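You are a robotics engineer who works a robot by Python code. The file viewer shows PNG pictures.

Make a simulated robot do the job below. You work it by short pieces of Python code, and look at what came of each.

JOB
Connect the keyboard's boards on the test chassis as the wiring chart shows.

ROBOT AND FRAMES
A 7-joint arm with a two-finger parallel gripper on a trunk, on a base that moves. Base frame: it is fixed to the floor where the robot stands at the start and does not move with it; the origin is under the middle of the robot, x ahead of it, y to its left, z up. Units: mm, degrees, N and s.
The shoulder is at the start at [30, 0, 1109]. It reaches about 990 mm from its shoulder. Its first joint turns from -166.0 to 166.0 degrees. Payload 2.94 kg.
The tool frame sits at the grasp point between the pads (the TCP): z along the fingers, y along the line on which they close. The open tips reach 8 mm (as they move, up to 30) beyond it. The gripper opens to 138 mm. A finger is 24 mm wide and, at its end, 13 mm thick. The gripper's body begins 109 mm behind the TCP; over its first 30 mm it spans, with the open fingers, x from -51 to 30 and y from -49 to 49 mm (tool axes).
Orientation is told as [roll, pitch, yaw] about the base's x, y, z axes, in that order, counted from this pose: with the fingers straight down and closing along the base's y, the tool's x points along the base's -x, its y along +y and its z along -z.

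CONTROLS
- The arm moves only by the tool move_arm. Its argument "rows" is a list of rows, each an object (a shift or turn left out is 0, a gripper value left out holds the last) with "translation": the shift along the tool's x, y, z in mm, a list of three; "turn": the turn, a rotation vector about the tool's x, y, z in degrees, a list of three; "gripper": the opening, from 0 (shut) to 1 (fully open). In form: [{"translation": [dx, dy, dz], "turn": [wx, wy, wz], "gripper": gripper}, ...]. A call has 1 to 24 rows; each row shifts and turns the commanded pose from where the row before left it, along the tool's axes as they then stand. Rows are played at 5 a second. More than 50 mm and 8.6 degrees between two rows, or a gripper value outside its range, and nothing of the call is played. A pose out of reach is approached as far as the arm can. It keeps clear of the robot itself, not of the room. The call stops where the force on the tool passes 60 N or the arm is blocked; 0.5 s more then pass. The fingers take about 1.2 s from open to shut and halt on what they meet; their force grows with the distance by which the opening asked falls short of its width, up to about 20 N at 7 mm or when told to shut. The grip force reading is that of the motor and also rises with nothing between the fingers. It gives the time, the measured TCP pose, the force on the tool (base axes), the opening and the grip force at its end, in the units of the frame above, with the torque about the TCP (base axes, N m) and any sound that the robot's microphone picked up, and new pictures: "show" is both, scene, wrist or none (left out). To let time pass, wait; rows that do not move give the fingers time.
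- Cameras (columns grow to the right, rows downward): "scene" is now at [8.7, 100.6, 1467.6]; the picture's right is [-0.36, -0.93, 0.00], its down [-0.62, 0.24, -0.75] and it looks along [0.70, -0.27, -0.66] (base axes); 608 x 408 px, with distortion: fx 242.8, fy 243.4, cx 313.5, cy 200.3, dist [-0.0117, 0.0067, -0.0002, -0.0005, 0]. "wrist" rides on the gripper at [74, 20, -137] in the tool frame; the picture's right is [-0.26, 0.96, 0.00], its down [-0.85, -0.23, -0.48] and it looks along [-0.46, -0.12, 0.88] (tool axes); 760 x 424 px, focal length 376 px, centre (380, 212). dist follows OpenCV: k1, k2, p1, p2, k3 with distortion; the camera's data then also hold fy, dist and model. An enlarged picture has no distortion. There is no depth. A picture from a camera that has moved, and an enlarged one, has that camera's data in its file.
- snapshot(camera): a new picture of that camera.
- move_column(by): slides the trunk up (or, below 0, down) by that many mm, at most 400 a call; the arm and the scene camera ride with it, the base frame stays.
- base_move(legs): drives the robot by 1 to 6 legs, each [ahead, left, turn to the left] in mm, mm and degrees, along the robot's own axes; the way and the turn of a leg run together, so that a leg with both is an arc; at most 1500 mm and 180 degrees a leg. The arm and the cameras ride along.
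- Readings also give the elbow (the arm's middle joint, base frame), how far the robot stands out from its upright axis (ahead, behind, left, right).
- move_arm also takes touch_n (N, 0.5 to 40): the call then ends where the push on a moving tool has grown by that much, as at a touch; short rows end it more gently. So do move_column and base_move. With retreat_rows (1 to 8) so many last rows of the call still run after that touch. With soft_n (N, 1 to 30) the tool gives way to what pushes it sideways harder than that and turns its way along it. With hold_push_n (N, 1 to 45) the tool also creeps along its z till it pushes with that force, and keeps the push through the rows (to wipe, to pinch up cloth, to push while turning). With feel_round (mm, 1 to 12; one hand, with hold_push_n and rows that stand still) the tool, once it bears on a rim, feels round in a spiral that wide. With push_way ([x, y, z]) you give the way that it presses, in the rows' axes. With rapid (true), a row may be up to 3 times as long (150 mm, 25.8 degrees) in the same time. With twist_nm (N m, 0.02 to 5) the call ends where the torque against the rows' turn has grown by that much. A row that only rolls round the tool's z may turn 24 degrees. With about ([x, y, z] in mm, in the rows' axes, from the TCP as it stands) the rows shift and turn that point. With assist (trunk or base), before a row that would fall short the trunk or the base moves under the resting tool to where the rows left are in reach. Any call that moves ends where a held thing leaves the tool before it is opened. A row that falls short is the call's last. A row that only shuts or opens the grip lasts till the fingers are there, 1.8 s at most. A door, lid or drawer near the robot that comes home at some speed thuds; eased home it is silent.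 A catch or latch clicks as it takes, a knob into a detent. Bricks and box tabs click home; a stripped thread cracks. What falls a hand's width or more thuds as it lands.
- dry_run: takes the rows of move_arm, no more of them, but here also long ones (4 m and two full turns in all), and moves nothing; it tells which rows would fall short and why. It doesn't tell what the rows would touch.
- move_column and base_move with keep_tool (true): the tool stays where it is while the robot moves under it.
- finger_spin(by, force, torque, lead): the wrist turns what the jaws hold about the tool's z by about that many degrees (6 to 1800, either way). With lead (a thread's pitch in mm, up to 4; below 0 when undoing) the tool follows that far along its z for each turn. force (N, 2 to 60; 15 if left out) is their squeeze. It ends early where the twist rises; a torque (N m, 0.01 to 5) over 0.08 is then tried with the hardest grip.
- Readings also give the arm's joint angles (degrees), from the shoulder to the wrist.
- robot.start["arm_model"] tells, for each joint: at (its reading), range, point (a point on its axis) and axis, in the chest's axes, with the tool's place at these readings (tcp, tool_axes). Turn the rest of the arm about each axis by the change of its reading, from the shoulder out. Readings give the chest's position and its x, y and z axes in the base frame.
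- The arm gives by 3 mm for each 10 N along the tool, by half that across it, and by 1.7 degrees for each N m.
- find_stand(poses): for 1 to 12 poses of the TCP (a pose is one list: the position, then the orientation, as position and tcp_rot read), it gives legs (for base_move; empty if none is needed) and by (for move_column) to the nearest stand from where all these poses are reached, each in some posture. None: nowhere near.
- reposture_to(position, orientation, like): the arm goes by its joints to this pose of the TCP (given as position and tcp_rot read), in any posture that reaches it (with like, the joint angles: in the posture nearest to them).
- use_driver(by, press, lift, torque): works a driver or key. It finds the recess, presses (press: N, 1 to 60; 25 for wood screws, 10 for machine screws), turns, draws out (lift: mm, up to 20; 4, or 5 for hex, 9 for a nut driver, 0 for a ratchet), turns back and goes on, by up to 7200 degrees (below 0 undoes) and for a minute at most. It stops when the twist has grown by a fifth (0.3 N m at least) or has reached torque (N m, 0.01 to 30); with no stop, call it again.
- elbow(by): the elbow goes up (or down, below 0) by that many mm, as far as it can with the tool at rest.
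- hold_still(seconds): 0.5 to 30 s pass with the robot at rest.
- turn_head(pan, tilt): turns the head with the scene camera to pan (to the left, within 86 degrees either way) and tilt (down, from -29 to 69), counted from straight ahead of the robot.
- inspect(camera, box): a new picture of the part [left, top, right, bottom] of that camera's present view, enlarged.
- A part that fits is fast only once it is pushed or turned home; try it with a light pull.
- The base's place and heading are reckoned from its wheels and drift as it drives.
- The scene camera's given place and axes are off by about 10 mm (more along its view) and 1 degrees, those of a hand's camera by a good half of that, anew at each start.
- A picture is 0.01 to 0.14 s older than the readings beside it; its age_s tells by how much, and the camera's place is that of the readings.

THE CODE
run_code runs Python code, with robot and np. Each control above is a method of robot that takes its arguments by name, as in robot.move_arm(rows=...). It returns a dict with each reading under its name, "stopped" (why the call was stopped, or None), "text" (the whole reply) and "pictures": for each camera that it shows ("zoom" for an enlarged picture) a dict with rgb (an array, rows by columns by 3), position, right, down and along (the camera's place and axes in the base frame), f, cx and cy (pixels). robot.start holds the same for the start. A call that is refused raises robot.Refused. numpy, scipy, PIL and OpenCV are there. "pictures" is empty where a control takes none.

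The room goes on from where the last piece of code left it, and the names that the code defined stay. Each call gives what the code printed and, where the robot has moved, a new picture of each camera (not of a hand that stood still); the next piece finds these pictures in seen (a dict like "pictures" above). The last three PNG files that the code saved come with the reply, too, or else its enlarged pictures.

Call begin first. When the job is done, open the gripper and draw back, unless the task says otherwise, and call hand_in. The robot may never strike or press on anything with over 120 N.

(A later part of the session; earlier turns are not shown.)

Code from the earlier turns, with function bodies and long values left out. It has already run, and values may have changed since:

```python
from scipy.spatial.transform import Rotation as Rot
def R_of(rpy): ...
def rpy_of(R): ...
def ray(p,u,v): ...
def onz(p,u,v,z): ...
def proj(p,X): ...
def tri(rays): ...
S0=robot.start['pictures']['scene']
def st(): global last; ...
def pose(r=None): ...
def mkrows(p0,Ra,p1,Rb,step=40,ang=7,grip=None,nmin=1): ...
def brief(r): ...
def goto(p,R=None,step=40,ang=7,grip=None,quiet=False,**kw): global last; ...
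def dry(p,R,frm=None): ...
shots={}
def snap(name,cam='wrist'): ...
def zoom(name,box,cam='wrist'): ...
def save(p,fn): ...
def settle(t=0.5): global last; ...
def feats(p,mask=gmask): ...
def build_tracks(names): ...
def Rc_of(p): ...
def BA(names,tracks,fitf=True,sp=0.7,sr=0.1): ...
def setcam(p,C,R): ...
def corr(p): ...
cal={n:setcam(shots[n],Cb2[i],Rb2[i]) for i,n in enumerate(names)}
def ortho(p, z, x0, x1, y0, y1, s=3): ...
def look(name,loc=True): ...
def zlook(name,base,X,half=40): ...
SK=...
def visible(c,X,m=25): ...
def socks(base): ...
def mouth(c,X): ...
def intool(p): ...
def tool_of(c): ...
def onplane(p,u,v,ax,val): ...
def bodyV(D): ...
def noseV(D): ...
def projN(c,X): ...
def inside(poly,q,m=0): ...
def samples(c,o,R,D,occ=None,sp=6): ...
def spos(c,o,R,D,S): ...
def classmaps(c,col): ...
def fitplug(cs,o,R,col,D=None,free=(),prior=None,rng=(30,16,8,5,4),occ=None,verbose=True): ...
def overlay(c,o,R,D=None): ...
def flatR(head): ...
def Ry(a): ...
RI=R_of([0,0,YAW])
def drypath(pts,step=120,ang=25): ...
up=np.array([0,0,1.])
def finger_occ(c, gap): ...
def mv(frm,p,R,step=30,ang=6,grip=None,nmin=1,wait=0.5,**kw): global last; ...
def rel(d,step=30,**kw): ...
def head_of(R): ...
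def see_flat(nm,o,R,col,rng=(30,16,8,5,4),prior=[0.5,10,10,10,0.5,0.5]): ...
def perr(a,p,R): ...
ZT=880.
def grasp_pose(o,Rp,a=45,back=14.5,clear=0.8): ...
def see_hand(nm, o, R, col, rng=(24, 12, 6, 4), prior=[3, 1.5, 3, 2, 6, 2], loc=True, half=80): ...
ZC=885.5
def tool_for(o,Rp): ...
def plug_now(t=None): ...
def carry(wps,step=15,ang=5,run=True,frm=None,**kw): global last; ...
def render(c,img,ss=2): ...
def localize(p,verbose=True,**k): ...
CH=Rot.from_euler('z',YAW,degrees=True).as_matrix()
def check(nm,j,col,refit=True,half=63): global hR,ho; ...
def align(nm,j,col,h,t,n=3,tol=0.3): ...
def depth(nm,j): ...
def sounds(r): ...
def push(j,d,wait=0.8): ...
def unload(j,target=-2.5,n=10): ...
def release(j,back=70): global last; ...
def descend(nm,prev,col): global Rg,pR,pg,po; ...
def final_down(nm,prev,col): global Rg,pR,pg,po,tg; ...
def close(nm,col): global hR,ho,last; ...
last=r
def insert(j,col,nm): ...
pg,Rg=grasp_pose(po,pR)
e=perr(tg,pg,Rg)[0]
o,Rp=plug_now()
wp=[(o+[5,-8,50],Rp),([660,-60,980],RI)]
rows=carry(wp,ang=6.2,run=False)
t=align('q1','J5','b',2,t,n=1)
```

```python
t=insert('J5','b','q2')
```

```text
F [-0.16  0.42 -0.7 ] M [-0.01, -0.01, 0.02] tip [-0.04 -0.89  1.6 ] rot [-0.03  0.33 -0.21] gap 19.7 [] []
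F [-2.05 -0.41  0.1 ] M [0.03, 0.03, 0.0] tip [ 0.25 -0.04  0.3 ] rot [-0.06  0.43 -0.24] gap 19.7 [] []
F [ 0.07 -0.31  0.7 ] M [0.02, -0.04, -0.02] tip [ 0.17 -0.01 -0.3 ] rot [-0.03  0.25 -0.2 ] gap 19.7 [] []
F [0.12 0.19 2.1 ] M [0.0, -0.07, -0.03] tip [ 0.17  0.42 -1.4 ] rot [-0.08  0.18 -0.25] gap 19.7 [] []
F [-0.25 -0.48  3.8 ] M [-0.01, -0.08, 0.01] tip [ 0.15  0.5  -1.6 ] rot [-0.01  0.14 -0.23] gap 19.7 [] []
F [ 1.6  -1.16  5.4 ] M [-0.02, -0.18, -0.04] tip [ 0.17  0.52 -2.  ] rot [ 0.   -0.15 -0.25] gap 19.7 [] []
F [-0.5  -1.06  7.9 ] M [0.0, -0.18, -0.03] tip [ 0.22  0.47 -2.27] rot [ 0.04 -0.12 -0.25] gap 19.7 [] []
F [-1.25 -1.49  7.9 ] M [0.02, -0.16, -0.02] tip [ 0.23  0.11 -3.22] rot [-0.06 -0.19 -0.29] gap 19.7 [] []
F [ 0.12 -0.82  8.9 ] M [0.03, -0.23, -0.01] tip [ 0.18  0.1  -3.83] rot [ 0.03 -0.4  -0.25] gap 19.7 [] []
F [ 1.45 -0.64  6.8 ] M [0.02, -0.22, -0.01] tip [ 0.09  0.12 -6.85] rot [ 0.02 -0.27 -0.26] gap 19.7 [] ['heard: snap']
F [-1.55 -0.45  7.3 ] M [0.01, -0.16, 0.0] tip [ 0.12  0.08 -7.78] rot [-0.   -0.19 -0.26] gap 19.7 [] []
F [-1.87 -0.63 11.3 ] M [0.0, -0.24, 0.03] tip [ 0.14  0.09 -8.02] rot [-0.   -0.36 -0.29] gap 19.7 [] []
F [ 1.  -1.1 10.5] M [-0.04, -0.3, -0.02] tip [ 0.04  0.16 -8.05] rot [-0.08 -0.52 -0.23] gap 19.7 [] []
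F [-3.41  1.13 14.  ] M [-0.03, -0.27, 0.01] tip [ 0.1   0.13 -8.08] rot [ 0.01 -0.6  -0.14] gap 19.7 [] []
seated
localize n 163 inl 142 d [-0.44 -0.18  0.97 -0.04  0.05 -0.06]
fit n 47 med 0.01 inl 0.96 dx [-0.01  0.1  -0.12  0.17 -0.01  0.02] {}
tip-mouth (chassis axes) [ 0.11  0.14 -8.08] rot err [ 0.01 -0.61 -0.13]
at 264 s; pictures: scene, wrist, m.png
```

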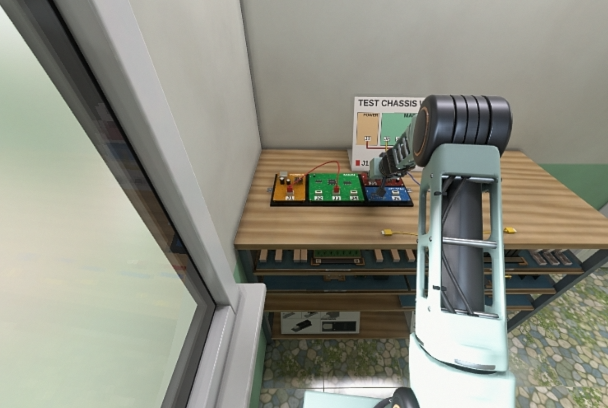

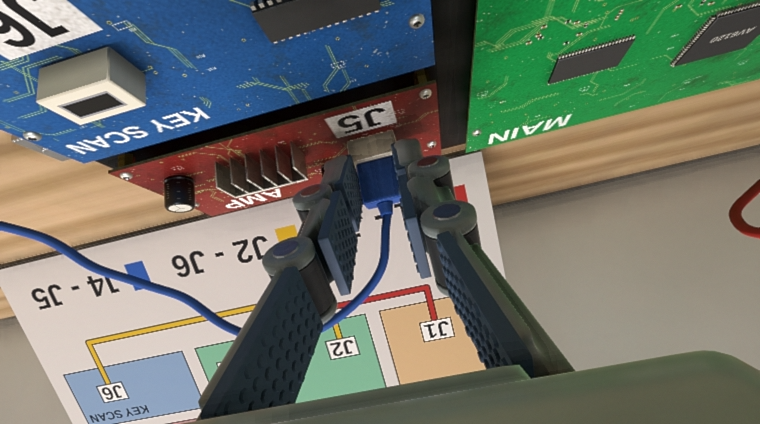

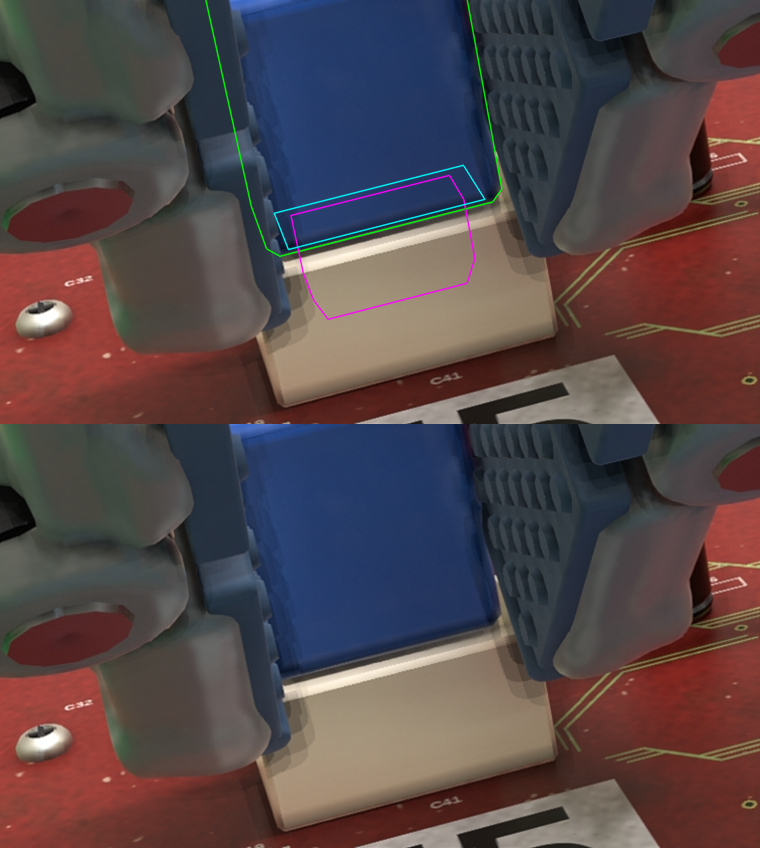

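```python
def release(j,back=70,gap=28):
    global last
    F_=CH.T@last['force']
    push(j,[np.clip(F_[0]*0.2,-1,1),0,float(np.clip((F_[2]-1.5)*0.4,-2.5,0))])
    last=robot.move_arm(rows=[{'gripper':24/138.4},{},{'gripper':gap/138.4},{}]);print(sounds(last));brief(settle())
    r=robot.move_arm(rows=[{'translation':[0,0,-5]}]*4+[{'translation':[0,0,-10]}]*int((back-20)/10),touch_n=5);last=r;print(r['stopped'],sounds(r));brief(settle())
unload('J5',target=-2)
release('J5',back=90)
look('r0');zlook('r0z','r0',SK['J5']+[0,0,8],63);save(shots['r0z']['rgb'][::-1,::-1].copy(),'m.png')
goto([640,-80,1080],[0,-20,5],step=20)
goto([620,-290,1070],[0,0,30],step=25,grip=1);brief(settle())
look('r1')
```

```text
F [ 0.5  -1.05 10.2 ] M [-0.05, -0.29, -0.02] tip [ 0.1   0.11 -8.12] rot [-0.07 -0.47 -0.27] gap 19.7 [] []
F [-1.47 -0.66  8.1 ] M [-0.05, -0.19, -0.05] tip [ 0.03  0.17 -8.07] rot [-0.07 -0.22 -0.22] gap 19.7 [] []
F [1.88 0.72 3.2 ] M [-0.02, -0.2, -0.05] tip [ 0.03  0.13 -8.07] rot [-0.07 -0.08 -0.26] gap 19.7 [] []
F [ 2.37 -0.43  2.4 ] M [-0.04, -0.17, 0.0] tip [ 0.02  0.13 -8.06] rot [-0.08  0.01 -0.25] gap 19.7 [] []
F [0.21 0.08 0.1 ] M [-0.06, -0.06, 0.0] tip [-0.06  0.19 -8.02] rot [-0.1   0.27 -0.23] gap 19.7 [] []
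F [-0.17  0.32 -2.6 ] M [-0.02, 0.04, -0.04] tip [-0.01  0.15 -7.99] rot [-0.1   0.4  -0.21] gap 19.7 [] []
F [-0.77 -0.73 -1.2 ] M [0.0, 0.0, 0.03] tip [-0.02  0.16 -7.98] rot [-0.09  0.33 -0.23] gap 19.7 [] []
[]
t 276.8 pos [782.1, -25.0, 940.3] rot [-0.1, -44.5, 5.4] F [-0.7, -0.3, 0.1] M [0.01, 0.0, -0.03] gap 28.1 0.1 stop None
   q [-0.9, 45.1, -7.7, 86.7, 70.9, 11.4, -73.7] elbow [306.9, 0.4, 1339.9] chest [0.5, 0.4, 1108.5]
None []
t 281.4 pos [719.2, -29.9, 1005.8] rot [-0.1, -44.5, 5.4] F [0.3, 0.5, 0.3] M [-0.02, -0.04, 0.01] gap 28.1 0.1 stop None
   q [-1.8, 31.1, -9.4, 100.0, 67.6, 12.4, -72.0] elbow [244.8, 1.6, 1400.2] chest [0.5, 0.4, 1108.5]
localize n 133 inl 129 d [-0.88  0.93  0.38  0.02  0.02  0.06]
t 283.2 pos [639.3, -82.6, 1079.6] rot [0.4, -20.4, 4.8] F [0.0, -0.2, 0.0] M [0.01, -0.02, -0.01] gap 28.1 0.1 stop None
   q [-16.9, 29.4, -38.8, 85.1, 31.1, 55.0, -34.6] elbow [230.3, 37.1, 1408.7] chest [0.5, 0.4, 1108.5]
t 285.7 pos [620.3, -290.6, 1070.1] rot [0.0, 0.4, 30.1] F [0.1, -0.2, 0.0] M [-0.01, 0.01, 0.01] gap 138.0 0.0 stop None
   q [16.3, 55.9, -33.0, 34.7, 26.6, 93.9, -64.6] elbow [325.8, -107.7, 1289.2] chest [0.5, 0.4, 1109.0]
t 286.2 pos [620.3, -290.6, 1070.0] rot [0.0, 0.4, 30.1] F [0.1, -0.2, -0.8] M [0.03, 0.0, -0.01] gap 138.0 0.0 stop None
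   q [16.3, 55.9, -33.0, 34.8, 26.6, 93.9, -64.5] elbow [325.8, -107.7, 1289.2] chest [0.5, 0.4, 1109.0]
localize n 49 inl 49 d [ 0.28  0.78  0.01 -0.06 -0.01  0.05]
at 286 s; pictures: scene, wrist, m.png
```

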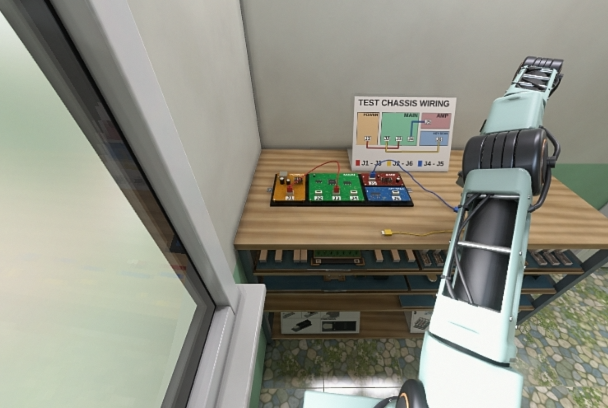

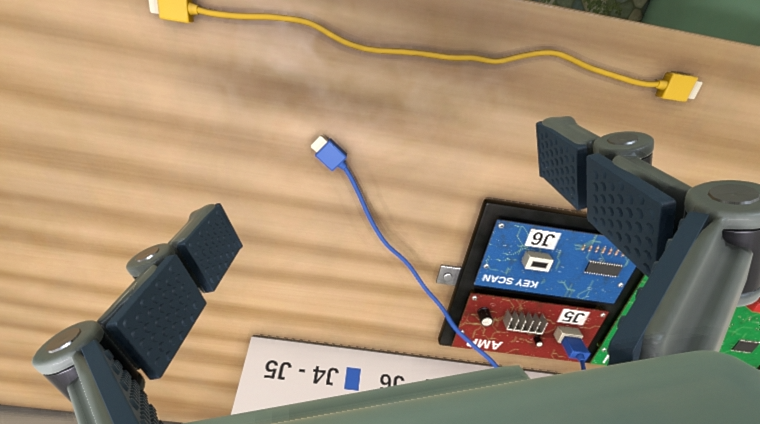

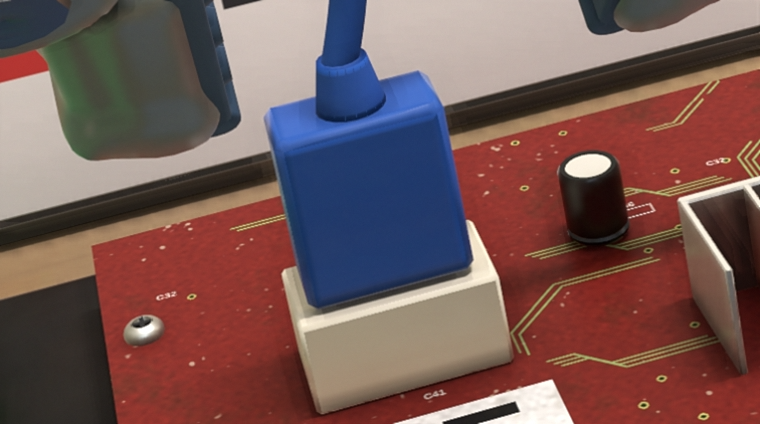

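```python
A=onz(cal['r1'],318,144,886);B=onz(cal['r1'],340,163,888);print(A,B)
hd=np.degrees(np.arctan2(*(A-B)[1::-1]));o0=A-(A-B)/np.linalg.norm(A-B)*4;o0[2]=ZC
zlook('r1z','r1',(A+B)/2,63)
po,pR,_=fitplug([cal['r1z']],o0,flatR(hd),'b',prior=[0.3,10,10,10,1,1],rng=(45,30,16,8,5,4));print(po,head_of(pR),pR)
save(overlay(cal['r1z'],po,pR),'s.png')
pR=flatR(head_of(pR));po[2]=ZC
pg,Rg=grasp_pose(po,pR);print(pg,rpy_of(Rg),'wrist',pg-272*Rg[:,2],np.linalg.norm(pg-272*Rg[:,2]-[30,0,1109]))
drypath([(pg+110*up,Rg),(pg,Rg)])
```

```text
[ 668.59 -332.1   886.  ] [ 680.37 -309.29  888.  ]
fit n 99 med 0.5 inl 0.92 dx [-0.06  0.68  0.13 -4.13 -0.06  0.25] {}
[ 669.75 -328.36  885.44] -121.4464234324531 [[-0.   -0.85 -0.52]
 [ 0.    0.52 -0.85]
 [ 1.   -0.   -0.  ]]
[ 683.77 -305.43  910.34] [ 0.   45.   58.55] wrist [ 784.11 -141.35 1102.68] 767.2693083310569
4 would fall short: row 1, 2, 3, 4 (row 1: the arm is stretched; short by 14.0 mm and 9.0 degrees; no clear posture reaches the last pose from here; it does with the base 200.0 mm ahead and 0.0 to the left; it does with the tool turned by [-11.0, -18.0, 21.0] degrees about the base axes; with assist the robot looks for a place from which the rows are in reach)
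at 286 s; pictures: scene, wrist, s.png
```

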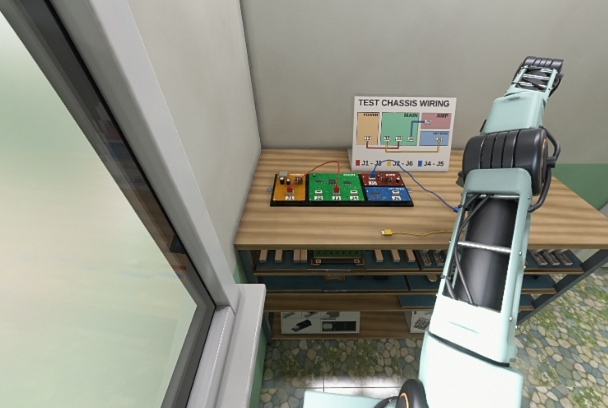

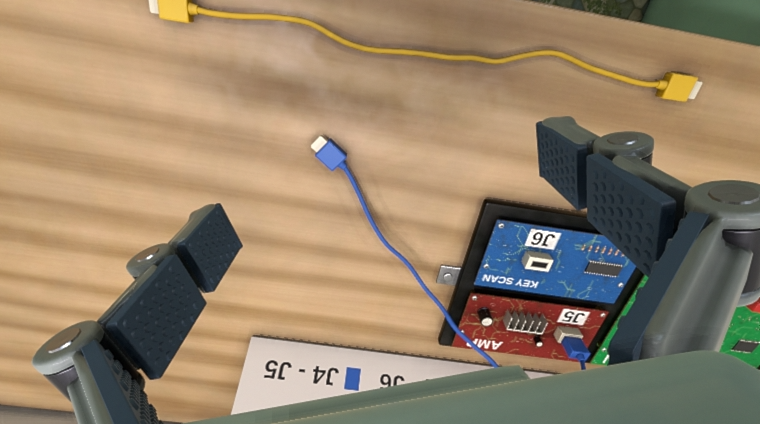

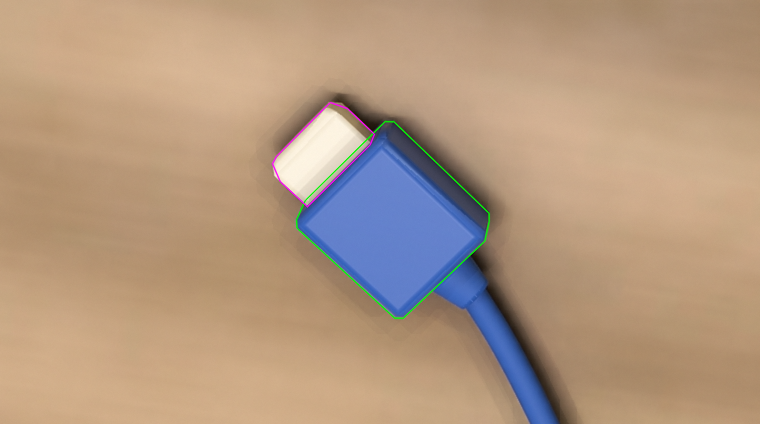

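```python
def top_pose(o,Rp,roll=0):
    Rt=Rp@Rot.from_euler('z',roll,degrees=True).as_matrix()@Ry(-90)
    c=o-11*Rp[:,2]; c[2]=ZT+0.9+27*abs(np.sin(np.radians(roll)))
    return c-Rt@np.array([0,0,29.5]),Rt
for rl in(-5,5):
    p,R=top_pose(po,pR,rl);print(rl,p,rpy_of(R),np.linalg.norm(p-272*R[:,2]-[30,0,1109]))
RL=min((-5,5),key=lambda rl:np.linalg.norm(top_pose(po,pR,rl)[0]-272*top_pose(po,pR,rl)[1][:,2]-[30,0,1109]))
pg,Rg=top_pose(po,pR,RL)
drypath([(pg+40*up,Rg),(pg,Rg)])
goto(pg+40*up,Rg,grip=29/138.4,step=12,ang=5,quiet=True);brief(settle())
po,pR=see_flat('t0',po,pR,'b');print(po,head_of(pR));pR=flatR(head_of(pR))
pg,Rg=top_pose(po,pR,RL); print(perr(tool_of(cal['t0']),pg,Rg))
```

```text
-5 [ 677.68 -320.32  912.64] [ 5.    0.   58.55] 749.8960226361195
5 [ 673.3  -317.63  912.64] [-5.    0.   58.55] 697.8326402532344
3 every row is in reach
t 289.3 pos [673.3, -315.0, 952.6] rot [-5.0, -0.1, 58.5] F [0.2, 0.3, 0.1] M [0.01, 0.01, 0.01] gap 28.9 0.0 stop None
   q [19.3, 67.1, -26.5, 30.6, 24.5, 80.2, -90.9] elbow [348.5, -125.6, 1221.4] chest [0.5, 0.4, 1109.0]
localize: few 0
fit n 118 med 0.45 inl 0.92 dx [ 0.06  0.01  1.12  0.56  0.1  -0.02] {}
[ 669.15 -329.31  885.56] -120.88279962823182
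(array([ 0.13,  1.93, 41.48]), array([ 0.07,  0.02, -0.68]))
at 289 s; pictures: scene, wrist, m.png
```

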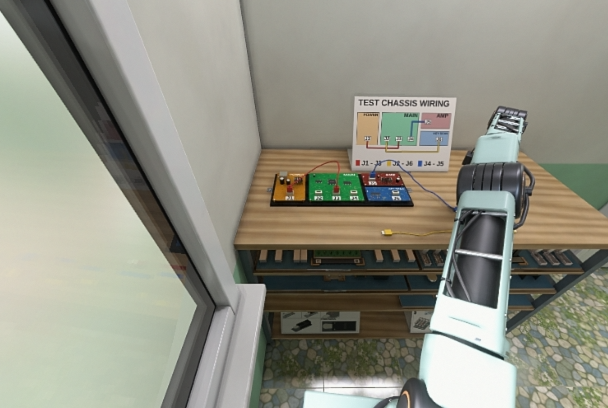

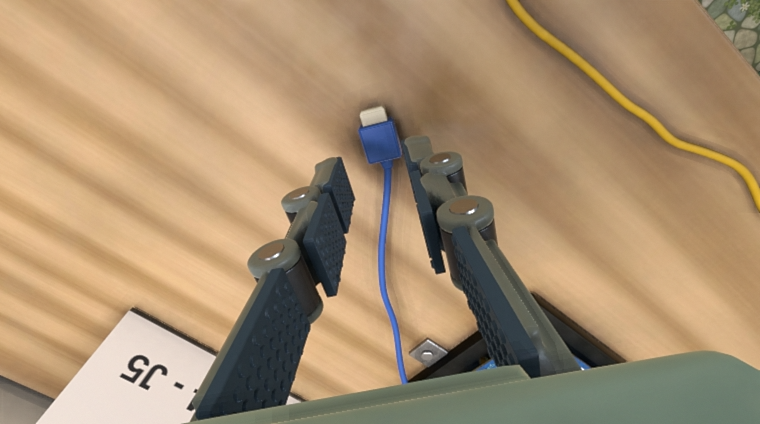

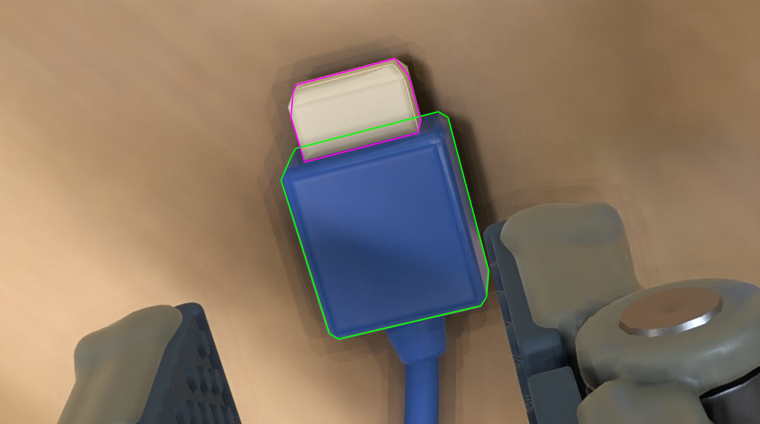

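```python
mv(tool_of(cal['t0']),pg+6*up,Rg,step=6,touch_n=4);brief(last)
po,pR=see_flat('t1',po,pR,'b');pR=flatR(head_of(pR))
pg,Rg=top_pose(po,pR,RL); t=tool_of(cal['t1']);print(perr(t,pg,Rg))
mv(t,pg,t[1],step=1.2,touch_n=4);brief(last)
tg=pose()
last=robot.move_arm(rows=[{'gripper':25/138.4},{'gripper':21/138.4},{},{'gripper':0.0}]);brief(settle(0.6))
rel([0,0,15],step=4);brief(last)
ho=tg[1].T@(po-tg[0]);ho[1]=0;hR=Ry(90);print(ho)
ho,hR=see_hand('t2',ho,hR,'b',prior=[0.7,1.5,1,2,2,3],loc=False)
```

```text
t 291.6 pos [671.9, -318.1, 918.5] rot [-4.9, 0.0, 58.8] F [0.7, 0.8, 0.2] M [0.01, 0.01, -0.02] gap 28.9 0.1 stop None
   q [17.9, 68.6, -29.1, 34.9, 27.7, 75.5, -93.3] elbow [353.8, -122.9, 1217.3] chest [0.4, -1.0, 1113.5]
localize: few 0
fit n 130 med 0.57 inl 0.87 dx [-0.24 -0.43 -0.44  0.23  0.28 -0.07] {}
(array([-0.53,  0.24,  5.32]), array([ 0.09,  0.  , -0.36]))
t 293.4 pos [673.1, -318.6, 911.1] rot [-4.9, -0.1, 59.0] F [0.1, -0.7, 0.4] M [0.03, 0.0, 0.0] gap 28.9 0.1 stop None
   q [17.7, 68.7, -28.9, 35.8, 27.7, 74.6, -93.5] elbow [353.7, -124.1, 1216.6] chest [0.4, -1.0, 1113.5]
t 295.3 pos [673.1, -318.6, 911.1] rot [-4.9, 0.0, 58.9] F [0.3, -0.1, 0.1] M [0.01, -0.01, 0.04] gap 20.3 19.7 stop None
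   q [17.7, 68.7, -28.9, 35.8, 27.7, 74.6, -93.5] elbow [353.7, -124.1, 1216.6] chest [0.4, -1.0, 1113.5]
t 297.0 pos [671.6, -318.3, 925.8] rot [-5.0, -0.1, 59.0] F [0.5, -0.1, 0.8] M [-0.03, 0.02, -0.01] gap 20.3 19.5 stop None
   q [18.1, 68.2, -28.9, 34.2, 27.3, 76.5, -93.1] elbow [353.6, -123.5, 1221.5] chest [0.4, -1.0, 1113.5]
[10.82  0.   25.89]
fit n 91 med 0.11 inl 0.89 dx [-0.18  0.2   0.28 -0.05  1.13 -4.8 ] {}
in hand [11.1   0.2  26.07] [-3.83 91.07 -3.74]
at 297 s; pictures: scene, wrist, m.png
```

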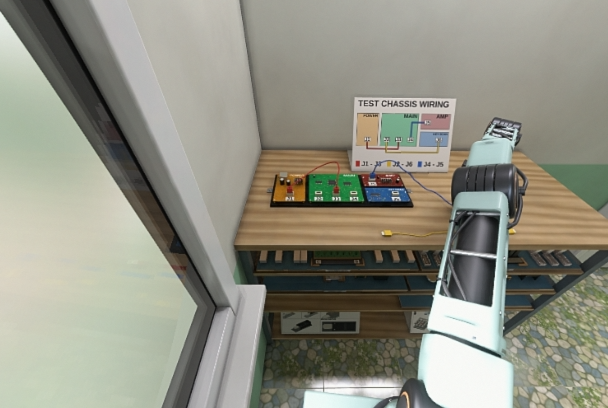

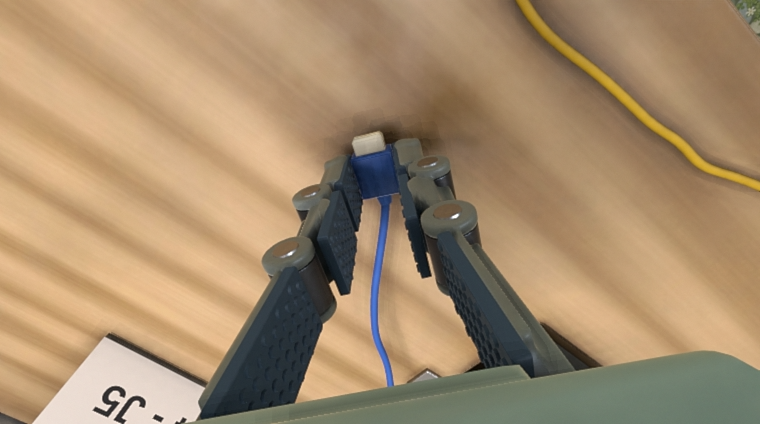

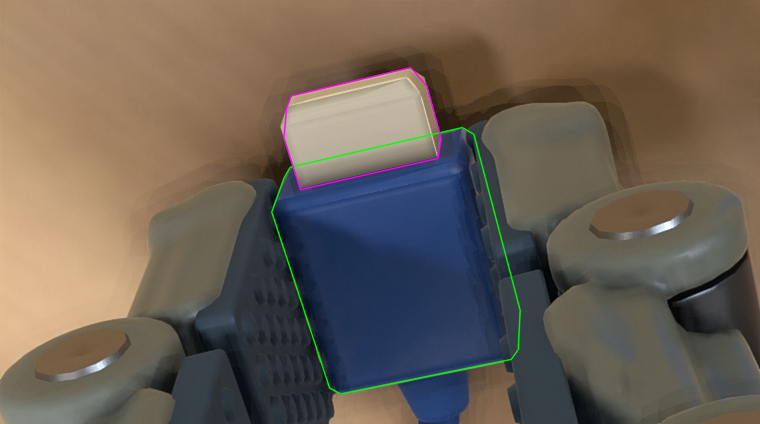

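```python
print([onz(cal['r1'],*uv,882) for uv in [(300,21),(365,50),(480,60)]])
Rd=flatR(-92);dst=np.array([645,-290,ZC])
carry([(dst+[0,0,14],Rd)],step=6,ang=4)
t=pose();p,R=tool_for(dst+[0,0,-1.5],Rd)
mv(t,p,R,step=1.2,touch_n=2.5);brief(last);print(plug_now())
last=robot.move_arm(rows=[{'gripper':24/138.4},{},{'gripper':30/138.4},{}]);settle()
rel([0,0,45],step=8);brief(last)
po,pR=see_flat('t3',dst,Rd,'b');print(po,head_of(pR));pR=flatR(head_of(pR));po[2]=ZC
```

```text
[array([ 575.68, -364.22,  882.  ]), array([ 582.87, -310.16,  882.  ]), array([ 565.98, -217.62,  882.  ])]
rows 8 zmin 893.7
t 299.5 pos [643.5, -278.2, 925.4] rot [-4.9, -1.3, 88.2] F [-0.3, 0.4, 0.7] M [-0.03, 0.01, 0.0] gap 20.3 19.8 stop None
   q [15.8, 57.3, -22.0, 55.0, 23.7, 67.4, -124.4] elbow [335.0, -98.1, 1281.0] chest [0.4, -1.0, 1113.5]
STOP stopped in row 13: the force on the tool changed by as much as was asked; the commanded pose now lies on the row's line, as far along as the tool got
t 303.2 pos [644.4, -280.8, 911.6] rot [-4.9, -0.9, 88.1] F [0.6, 0.4, 0.4] M [0.0, 0.02, -0.02] gap 20.3 19.5 stop None
   q [15.3, 57.9, -22.8, 55.7, 24.3, 66.1, -124.9] elbow [335.5, -98.8, 1274.2] chest [-0.1, -0.5, 1108.6]
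(array([ 646.07, -291.55,  885.44]), array([[-0.  , -1.  , -0.03],
       [ 0.  ,  0.03, -1.  ],
       [ 1.  , -0.  ,  0.  ]]))
t 307.2 pos [644.5, -281.6, 957.8] rot [-4.9, -0.8, 88.1] F [0.3, -0.4, 0.2] M [-0.01, 0.02, 0.01] gap 29.6 0.0 stop None
   q [15.6, 55.1, -23.0, 53.2, 22.9, 71.1, -123.7] elbow [328.0, -96.9, 1289.9] chest [-0.1, -0.5, 1108.6]
localize n 28 inl 26 d [ 0.29  0.64  0.58  0.09 -0.02 -0.02]
fit n 117 med 0.43 inl 0.91 dx [-0.11 -1.4   1.3   0.18  0.12  0.03] {}
[ 646.35 -291.34  885.39] -91.82408015016824
at 307 s; pictures: scene, wrist, m.png
```

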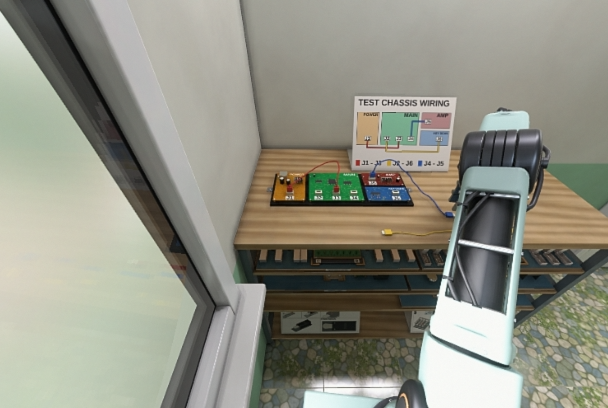

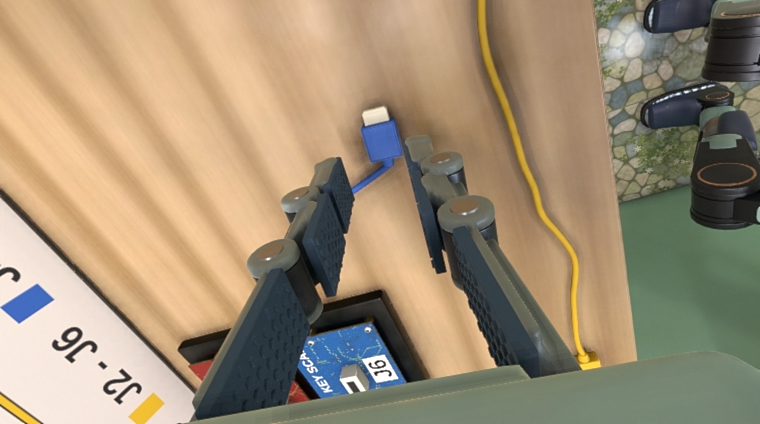

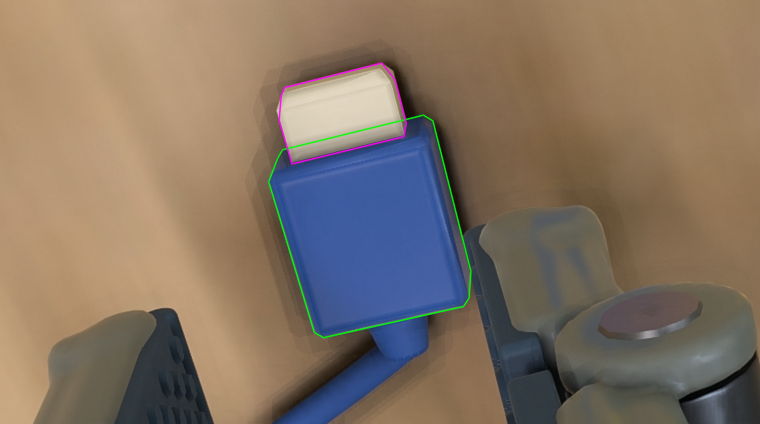

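```python
pg,Rg=grasp_pose(po,pR);print(pg,rpy_of(Rg))
drypath([(pg+55*up,Rg),(pg,Rg)])
goto(pg+55*up,Rg,grip=29/138.4,step=12,ang=5,quiet=True);brief(settle())
po,pR=see_flat('u1',po,pR,'b');print(po,head_of(pR));pR=flatR(head_of(pR));po[2]=ZC
pg,Rg=grasp_pose(po,pR); print(perr(tool_of(cal['u1']),pg,Rg))
descend('u2','u1','b')
```

```text
[ 647.2  -264.48  910.34] [ 0.   45.   88.18]
3 every row is in reach
t 310.0 pos [646.7, -264.5, 964.4] rot [-0.1, 44.9, 88.0] F [-0.1, -0.1, 1.0] M [-0.02, -0.01, 0.0] gap 29.6 0.0 stop None
   q [-17.8, 61.9, -48.9, 67.2, -3.5, 55.8, -94.4] elbow [347.5, 75.7, 1256.9] chest [0.3, 0.4, 1108.9]
localize: few 0
fit n 111 med 0.48 inl 0.96 dx [-0.17  0.42  1.23 -0.25 -0.01  0.1 ] {}
[ 645.89 -292.56  885.33] -92.07502645532658
(array([-0.71,  2.07, 55.75]), array([ 0.15, -0.04,  0.05]))
t 312.9 pos [647.8, -267.2, 913.8] rot [-0.1, 44.8, 88.0] F [-1.4, 0.1, -0.2] M [-0.06, -0.01, -0.02] gap 29.6 0.1 stop None
   q [-16.8, 66.1, -47.2, 67.4, -3.3, 52.3, -91.6] elbow [360.3, 72.6, 1233.6] chest [0.3, 0.4, 1108.9]
localize: few 0
fit n 143 med 0.54 inl 0.77 dx [-0.84  0.21 -0.13  0.   -0.03  0.42] {}
[ 645.69 -292.43  884.66] -92.06995635023237
(array([ 0.43, -1.6 ,  4.49]), array([ 0.13, -0.11,  0.08]))
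at 313 s; pictures: scene, wrist, m.png
```

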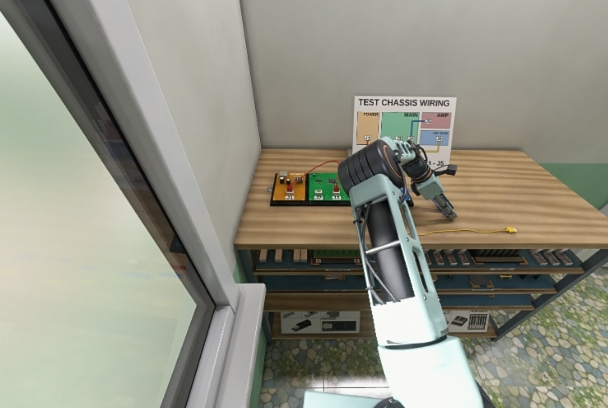

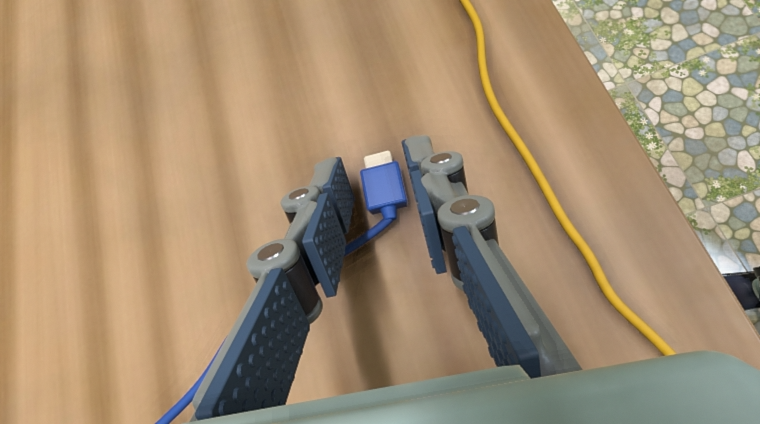

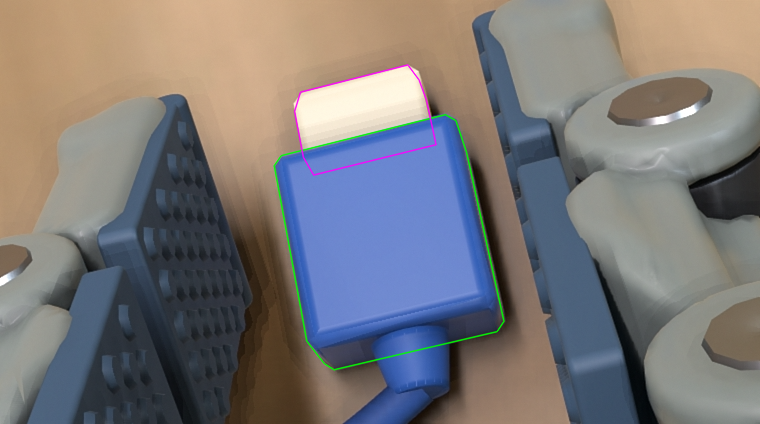

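```python
final_down('u3','u2','b')
e=perr(tg,pg,Rg)[0]
if abs(last['force'][2])<2 and np.abs(e).max()<1.8: close('u4','b')
```

```text
t 314.5 pos [647.6, -265.0, 910.4] rot [-0.1, 44.8, 88.0] F [0.2, -0.3, 1.1] M [0.04, 0.02, -0.02] gap 29.6 0.0 stop None
   q [-17.1, 66.4, -47.1, 67.6, -3.2, 52.1, -91.1] elbow [361.2, 75.6, 1231.2] chest [0.3, 0.4, 1108.9]
localize: few 0
fit n 147 med 0.86 inl 0.76 dx [-0.13  0.32 -0.29 -0.07 -0.04  0.13] {}
[ 645.38 -292.12  885.37] (array([0.07, 1.31, 1.67]), array([ 0.3 , -0.08,  0.09]))
t 316.9 pos [647.6, -265.0, 910.4] rot [0.0, 44.8, 88.0] F [0.5, 0.8, -0.1] M [0.02, -0.02, 0.0] gap 19.9 20.2 stop None
   q [-17.1, 66.4, -47.1, 67.6, -3.2, 52.1, -91.1] elbow [361.2, 75.6, 1231.2] chest [0.3, 0.4, 1108.9]
expected [ 1.39  0.   38.67]
localize: few 0
fit n 79 med 0.45 inl 0.91 dx [-0.14  0.02  0.08  0.22 -0.38  0.26] {}
in hand [ 1.35  0.02 38.83] [ 0.31 44.92  0.16]
at 317 s; pictures: scene, wrist, m.png
```

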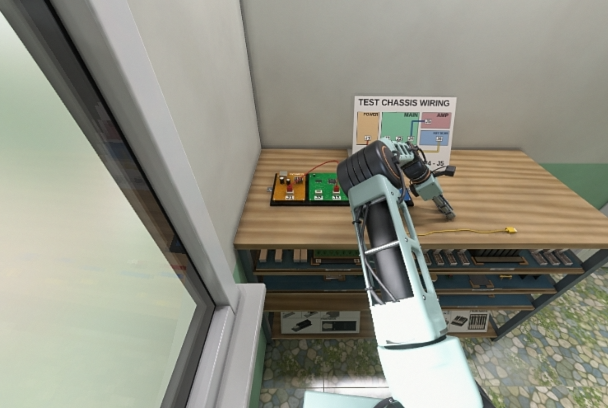

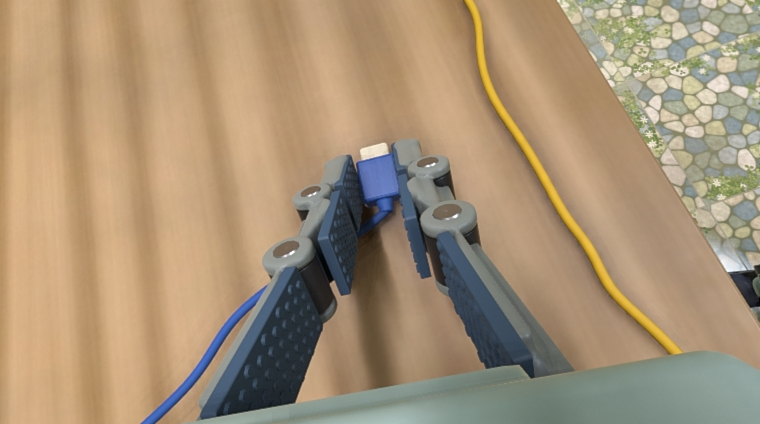

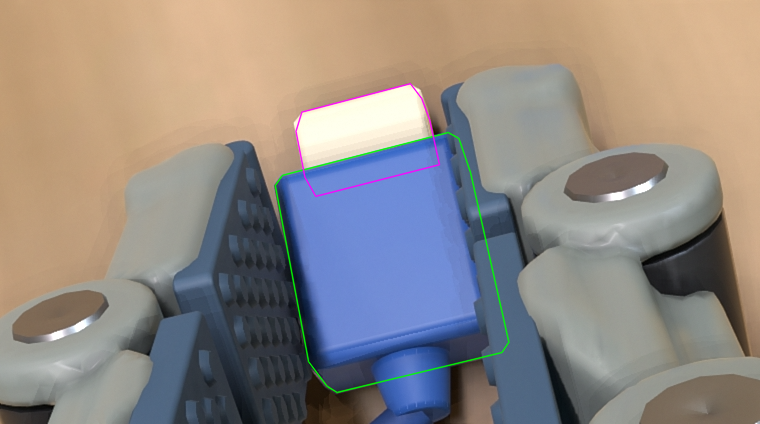

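```python
print('red apex',tri([ray(corr(shots['m0']),759-152,423-237),ray(corr(shots['m1']),759-83,423-318)]))
c0=corr(shots['m0']);c1=corr(shots['m1'])
print('chart corner',tri([ray(c0,759-289,423-266),ray(c1,759-297,423-344)]), onz(c1,759-297,423-344,880), onz(c1,759-752,423-221,880))
print('chart top left',tri([ray(shots['s1z'] if False else S0,225,88),ray(cal['c6'],0,0)]) if False else '')
o,Rp=plug_now()
wp=[(o+[5,15,50],Rp),([670,-230,985],RI)]
rows=carry(wp,ang=6.2,run=False);print(robot.dry_run(rows=rows[:24])['text'])
carry(wp,ang=5.5)
snap('v0')
carry([([720,-110,1120],RI),([770,-20,1190],RI)],step=12)
snap('v1')
save(np.vstack([shots[n]['rgb'][::-1,::-1] for n in['v0','v1']]),'m.png')
```

```text
red apex (array([808.89, 129.41, 976.56]), [np.float64(0.6290065999025495), np.float64(0.629006599902478)])
chart corner (array([850.63,  38.06, 906.61]), [np.float64(4.409566404195868), np.float64(4.409566404195783)]) [890.64  54.   880.  ] [ 925.85 -367.58  880.  ]
chart top left 
rows 23 zmin 893.2
every row is in reach
rows 26 zmin 893.2
t 323.4 pos [643.5, -233.4, 1013.8] rot [0.1, -44.4, 5.7] F [0.4, -0.5, -0.7] M [-0.01, 0.01, 0.01] gap 19.9 19.3 stop None
   q [17.3, 30.0, -17.4, 101.3, 75.9, 33.5, -96.4] elbow [227.0, -74.0, 1404.5] chest [-0.3, -0.4, 1110.2]
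rows 27 zmin 992.4
t 330.2 pos [743.1, -20.6, 1220.0] rot [-0.1, -45.4, 5.8] F [0.7, 0.0, 1.0] M [0.0, -0.01, -0.01] gap 19.9 19.7 stop None
   q [-18.8, 25.8, -34.2, 75.7, 36.1, 41.3, -31.3] elbow [207.5, 39.0, 1421.6] chest [-0.3, -0.4, 1109.7]
at 330 s; pictures: scene, wrist, m.png
```

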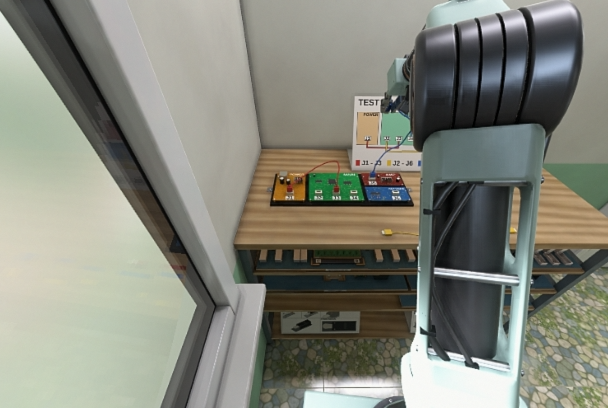

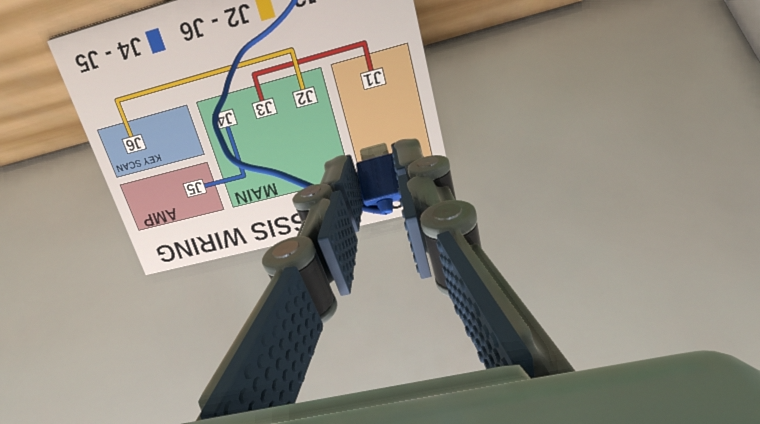

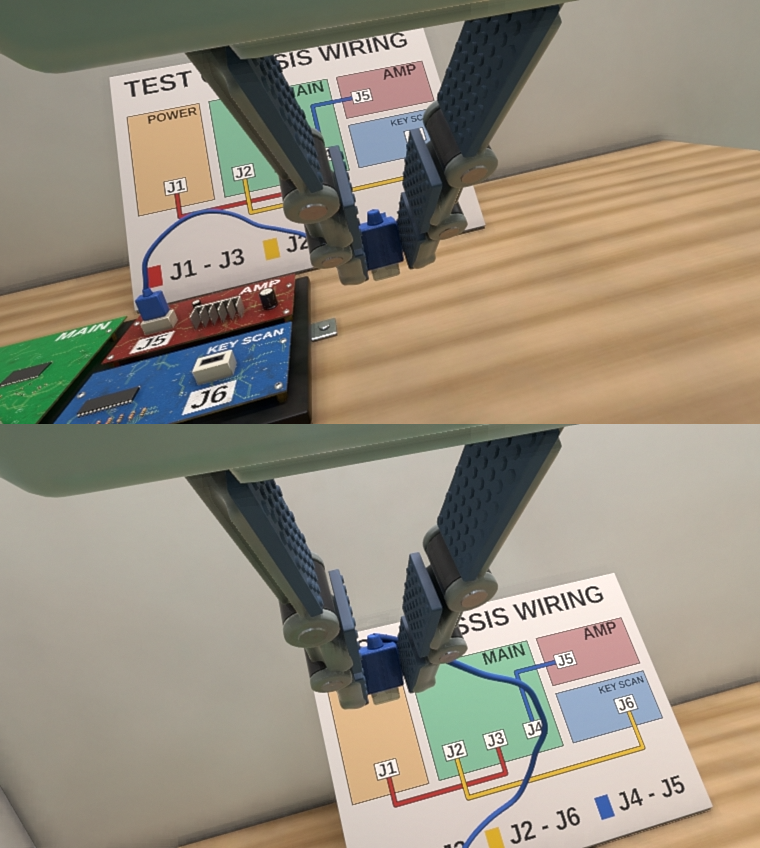

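```python
wp=[([830,160,1170],RI),([870,215,1090],RI)]
rows=carry(wp,run=False);print(robot.dry_run(rows=rows[:24])['text'])
carry(wp,step=12)
snap('v0');snap('v0s','scene')
carry([([850,180,1040],RI),([730,70,1020],RI)],step=10)
snap('v1')
save(np.vstack([shots[n]['rgb'][::-1,::-1] for n in['v0','v1']]),'m.png');save(shots['v0s'],'s.png')
```

```text
rows 20 zmin 1088.6
every row is in reach
rows 25 zmin 1088.6
t 336.5 pos [843.9, 210.5, 1118.8] rot [0.3, -44.7, 5.3] F [0.2, 0.3, -1.1] M [0.02, 0.0, 0.0] gap 19.9 20.0 stop None
   q [-30.9, 54.8, -38.0, 44.1, 30.5, 43.3, -0.1] elbow [305.6, 143.7, 1292.9] chest [-0.7, -0.4, 1108.2]
rows 24 zmin 1018.6
t 342.3 pos [704.5, 69.0, 1046.9] rot [0.3, -44.7, 5.3] F [-0.9, 0.5, -0.4] M [-0.03, 0.01, -0.01] gap 19.9 19.7 stop None
   q [-18.9, 26.0, -16.7, 101.2, 37.5, 10.9, -33.0] elbow [212.1, 50.7, 1417.0] chest [0.3, -0.8, 1109.6]
at 342 s; pictures: scene, wrist, m.png, s.png
```

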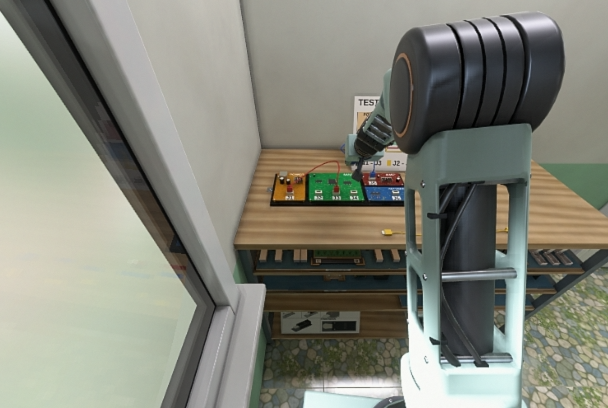

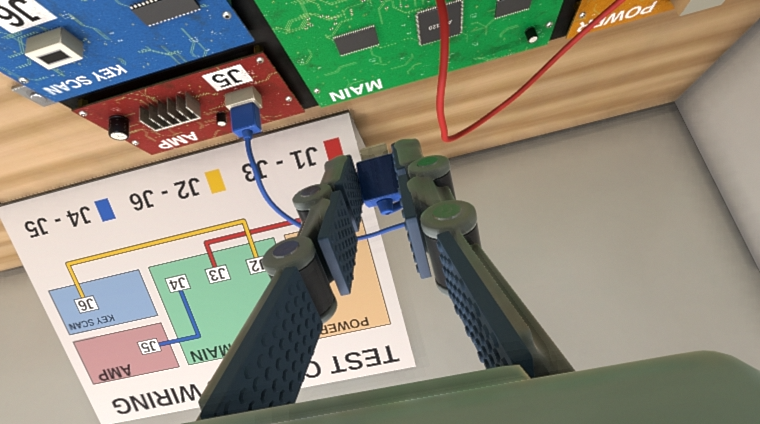

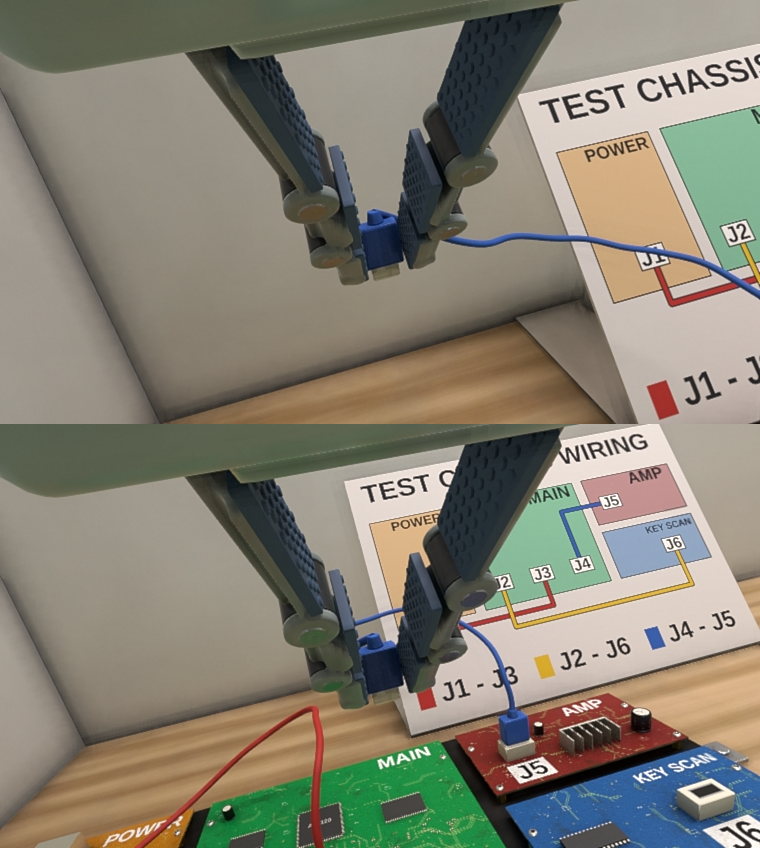

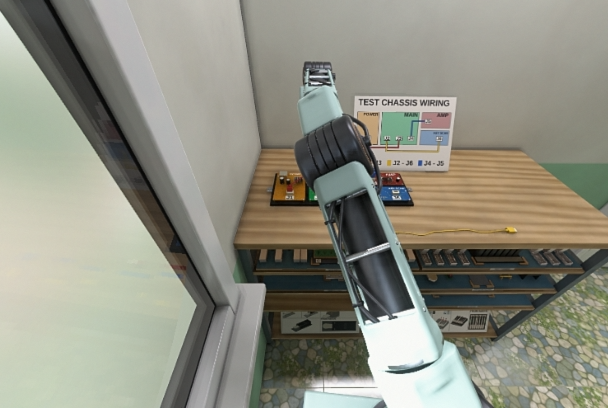

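```python
carry([(SK['J4']+[0,0,70],RI),(SK['J4']+[0,0,16],RI)],step=8)
t=check('w0','J4','b')
t=align('w1','J4','b',2,t,n=1)
```

```text
rows 13 zmin 928.6
t 345.8 pos [683.9, 50.8, 958.8] rot [0.2, -45.2, 5.8] F [0.7, -0.1, -0.3] M [-0.03, -0.01, 0.0] gap 19.9 19.5 stop None
   q [10.0, 32.1, 17.0, 109.7, 40.2, -8.0, -47.2] elbow [247.6, -28.1, 1399.8] chest [0.3, -0.8, 1109.8]
localize n 165 inl 163 d [ 0.18  0.34  0.7  -0.09  0.03 -0.07]
fit n 92 med 0.59 inl 0.8 dx [ 0.08 -0.12 -0.06  0.26  1.63 -0.29] {}
tip-mouth (chassis axes) [2.04 0.79 8.6 ] rot err [-0.05 -0.22  0.28]
localize n 157 inl 152 d [-0.37 -0.19  0.13 -0.04 -0.01 -0.05]
tip-mouth (chassis axes) [0.17 0.47 1.15] rot err [-0.05 -0.23  0.26]
t 347.1 pos [682.7, 51.1, 951.7] rot [0.2, -45.2, 5.7] F [0.1, 1.2, 0.0] M [0.01, -0.01, 0.02] gap 19.9 19.8 stop None
   q [11.5, 33.1, 18.8, 110.3, 38.8, -9.4, -46.6] elbow [251.0, -33.1, 1392.1] chest [0.3, -0.8, 1109.8]
at 347 s; pictures: scene, wrist, m.png
```

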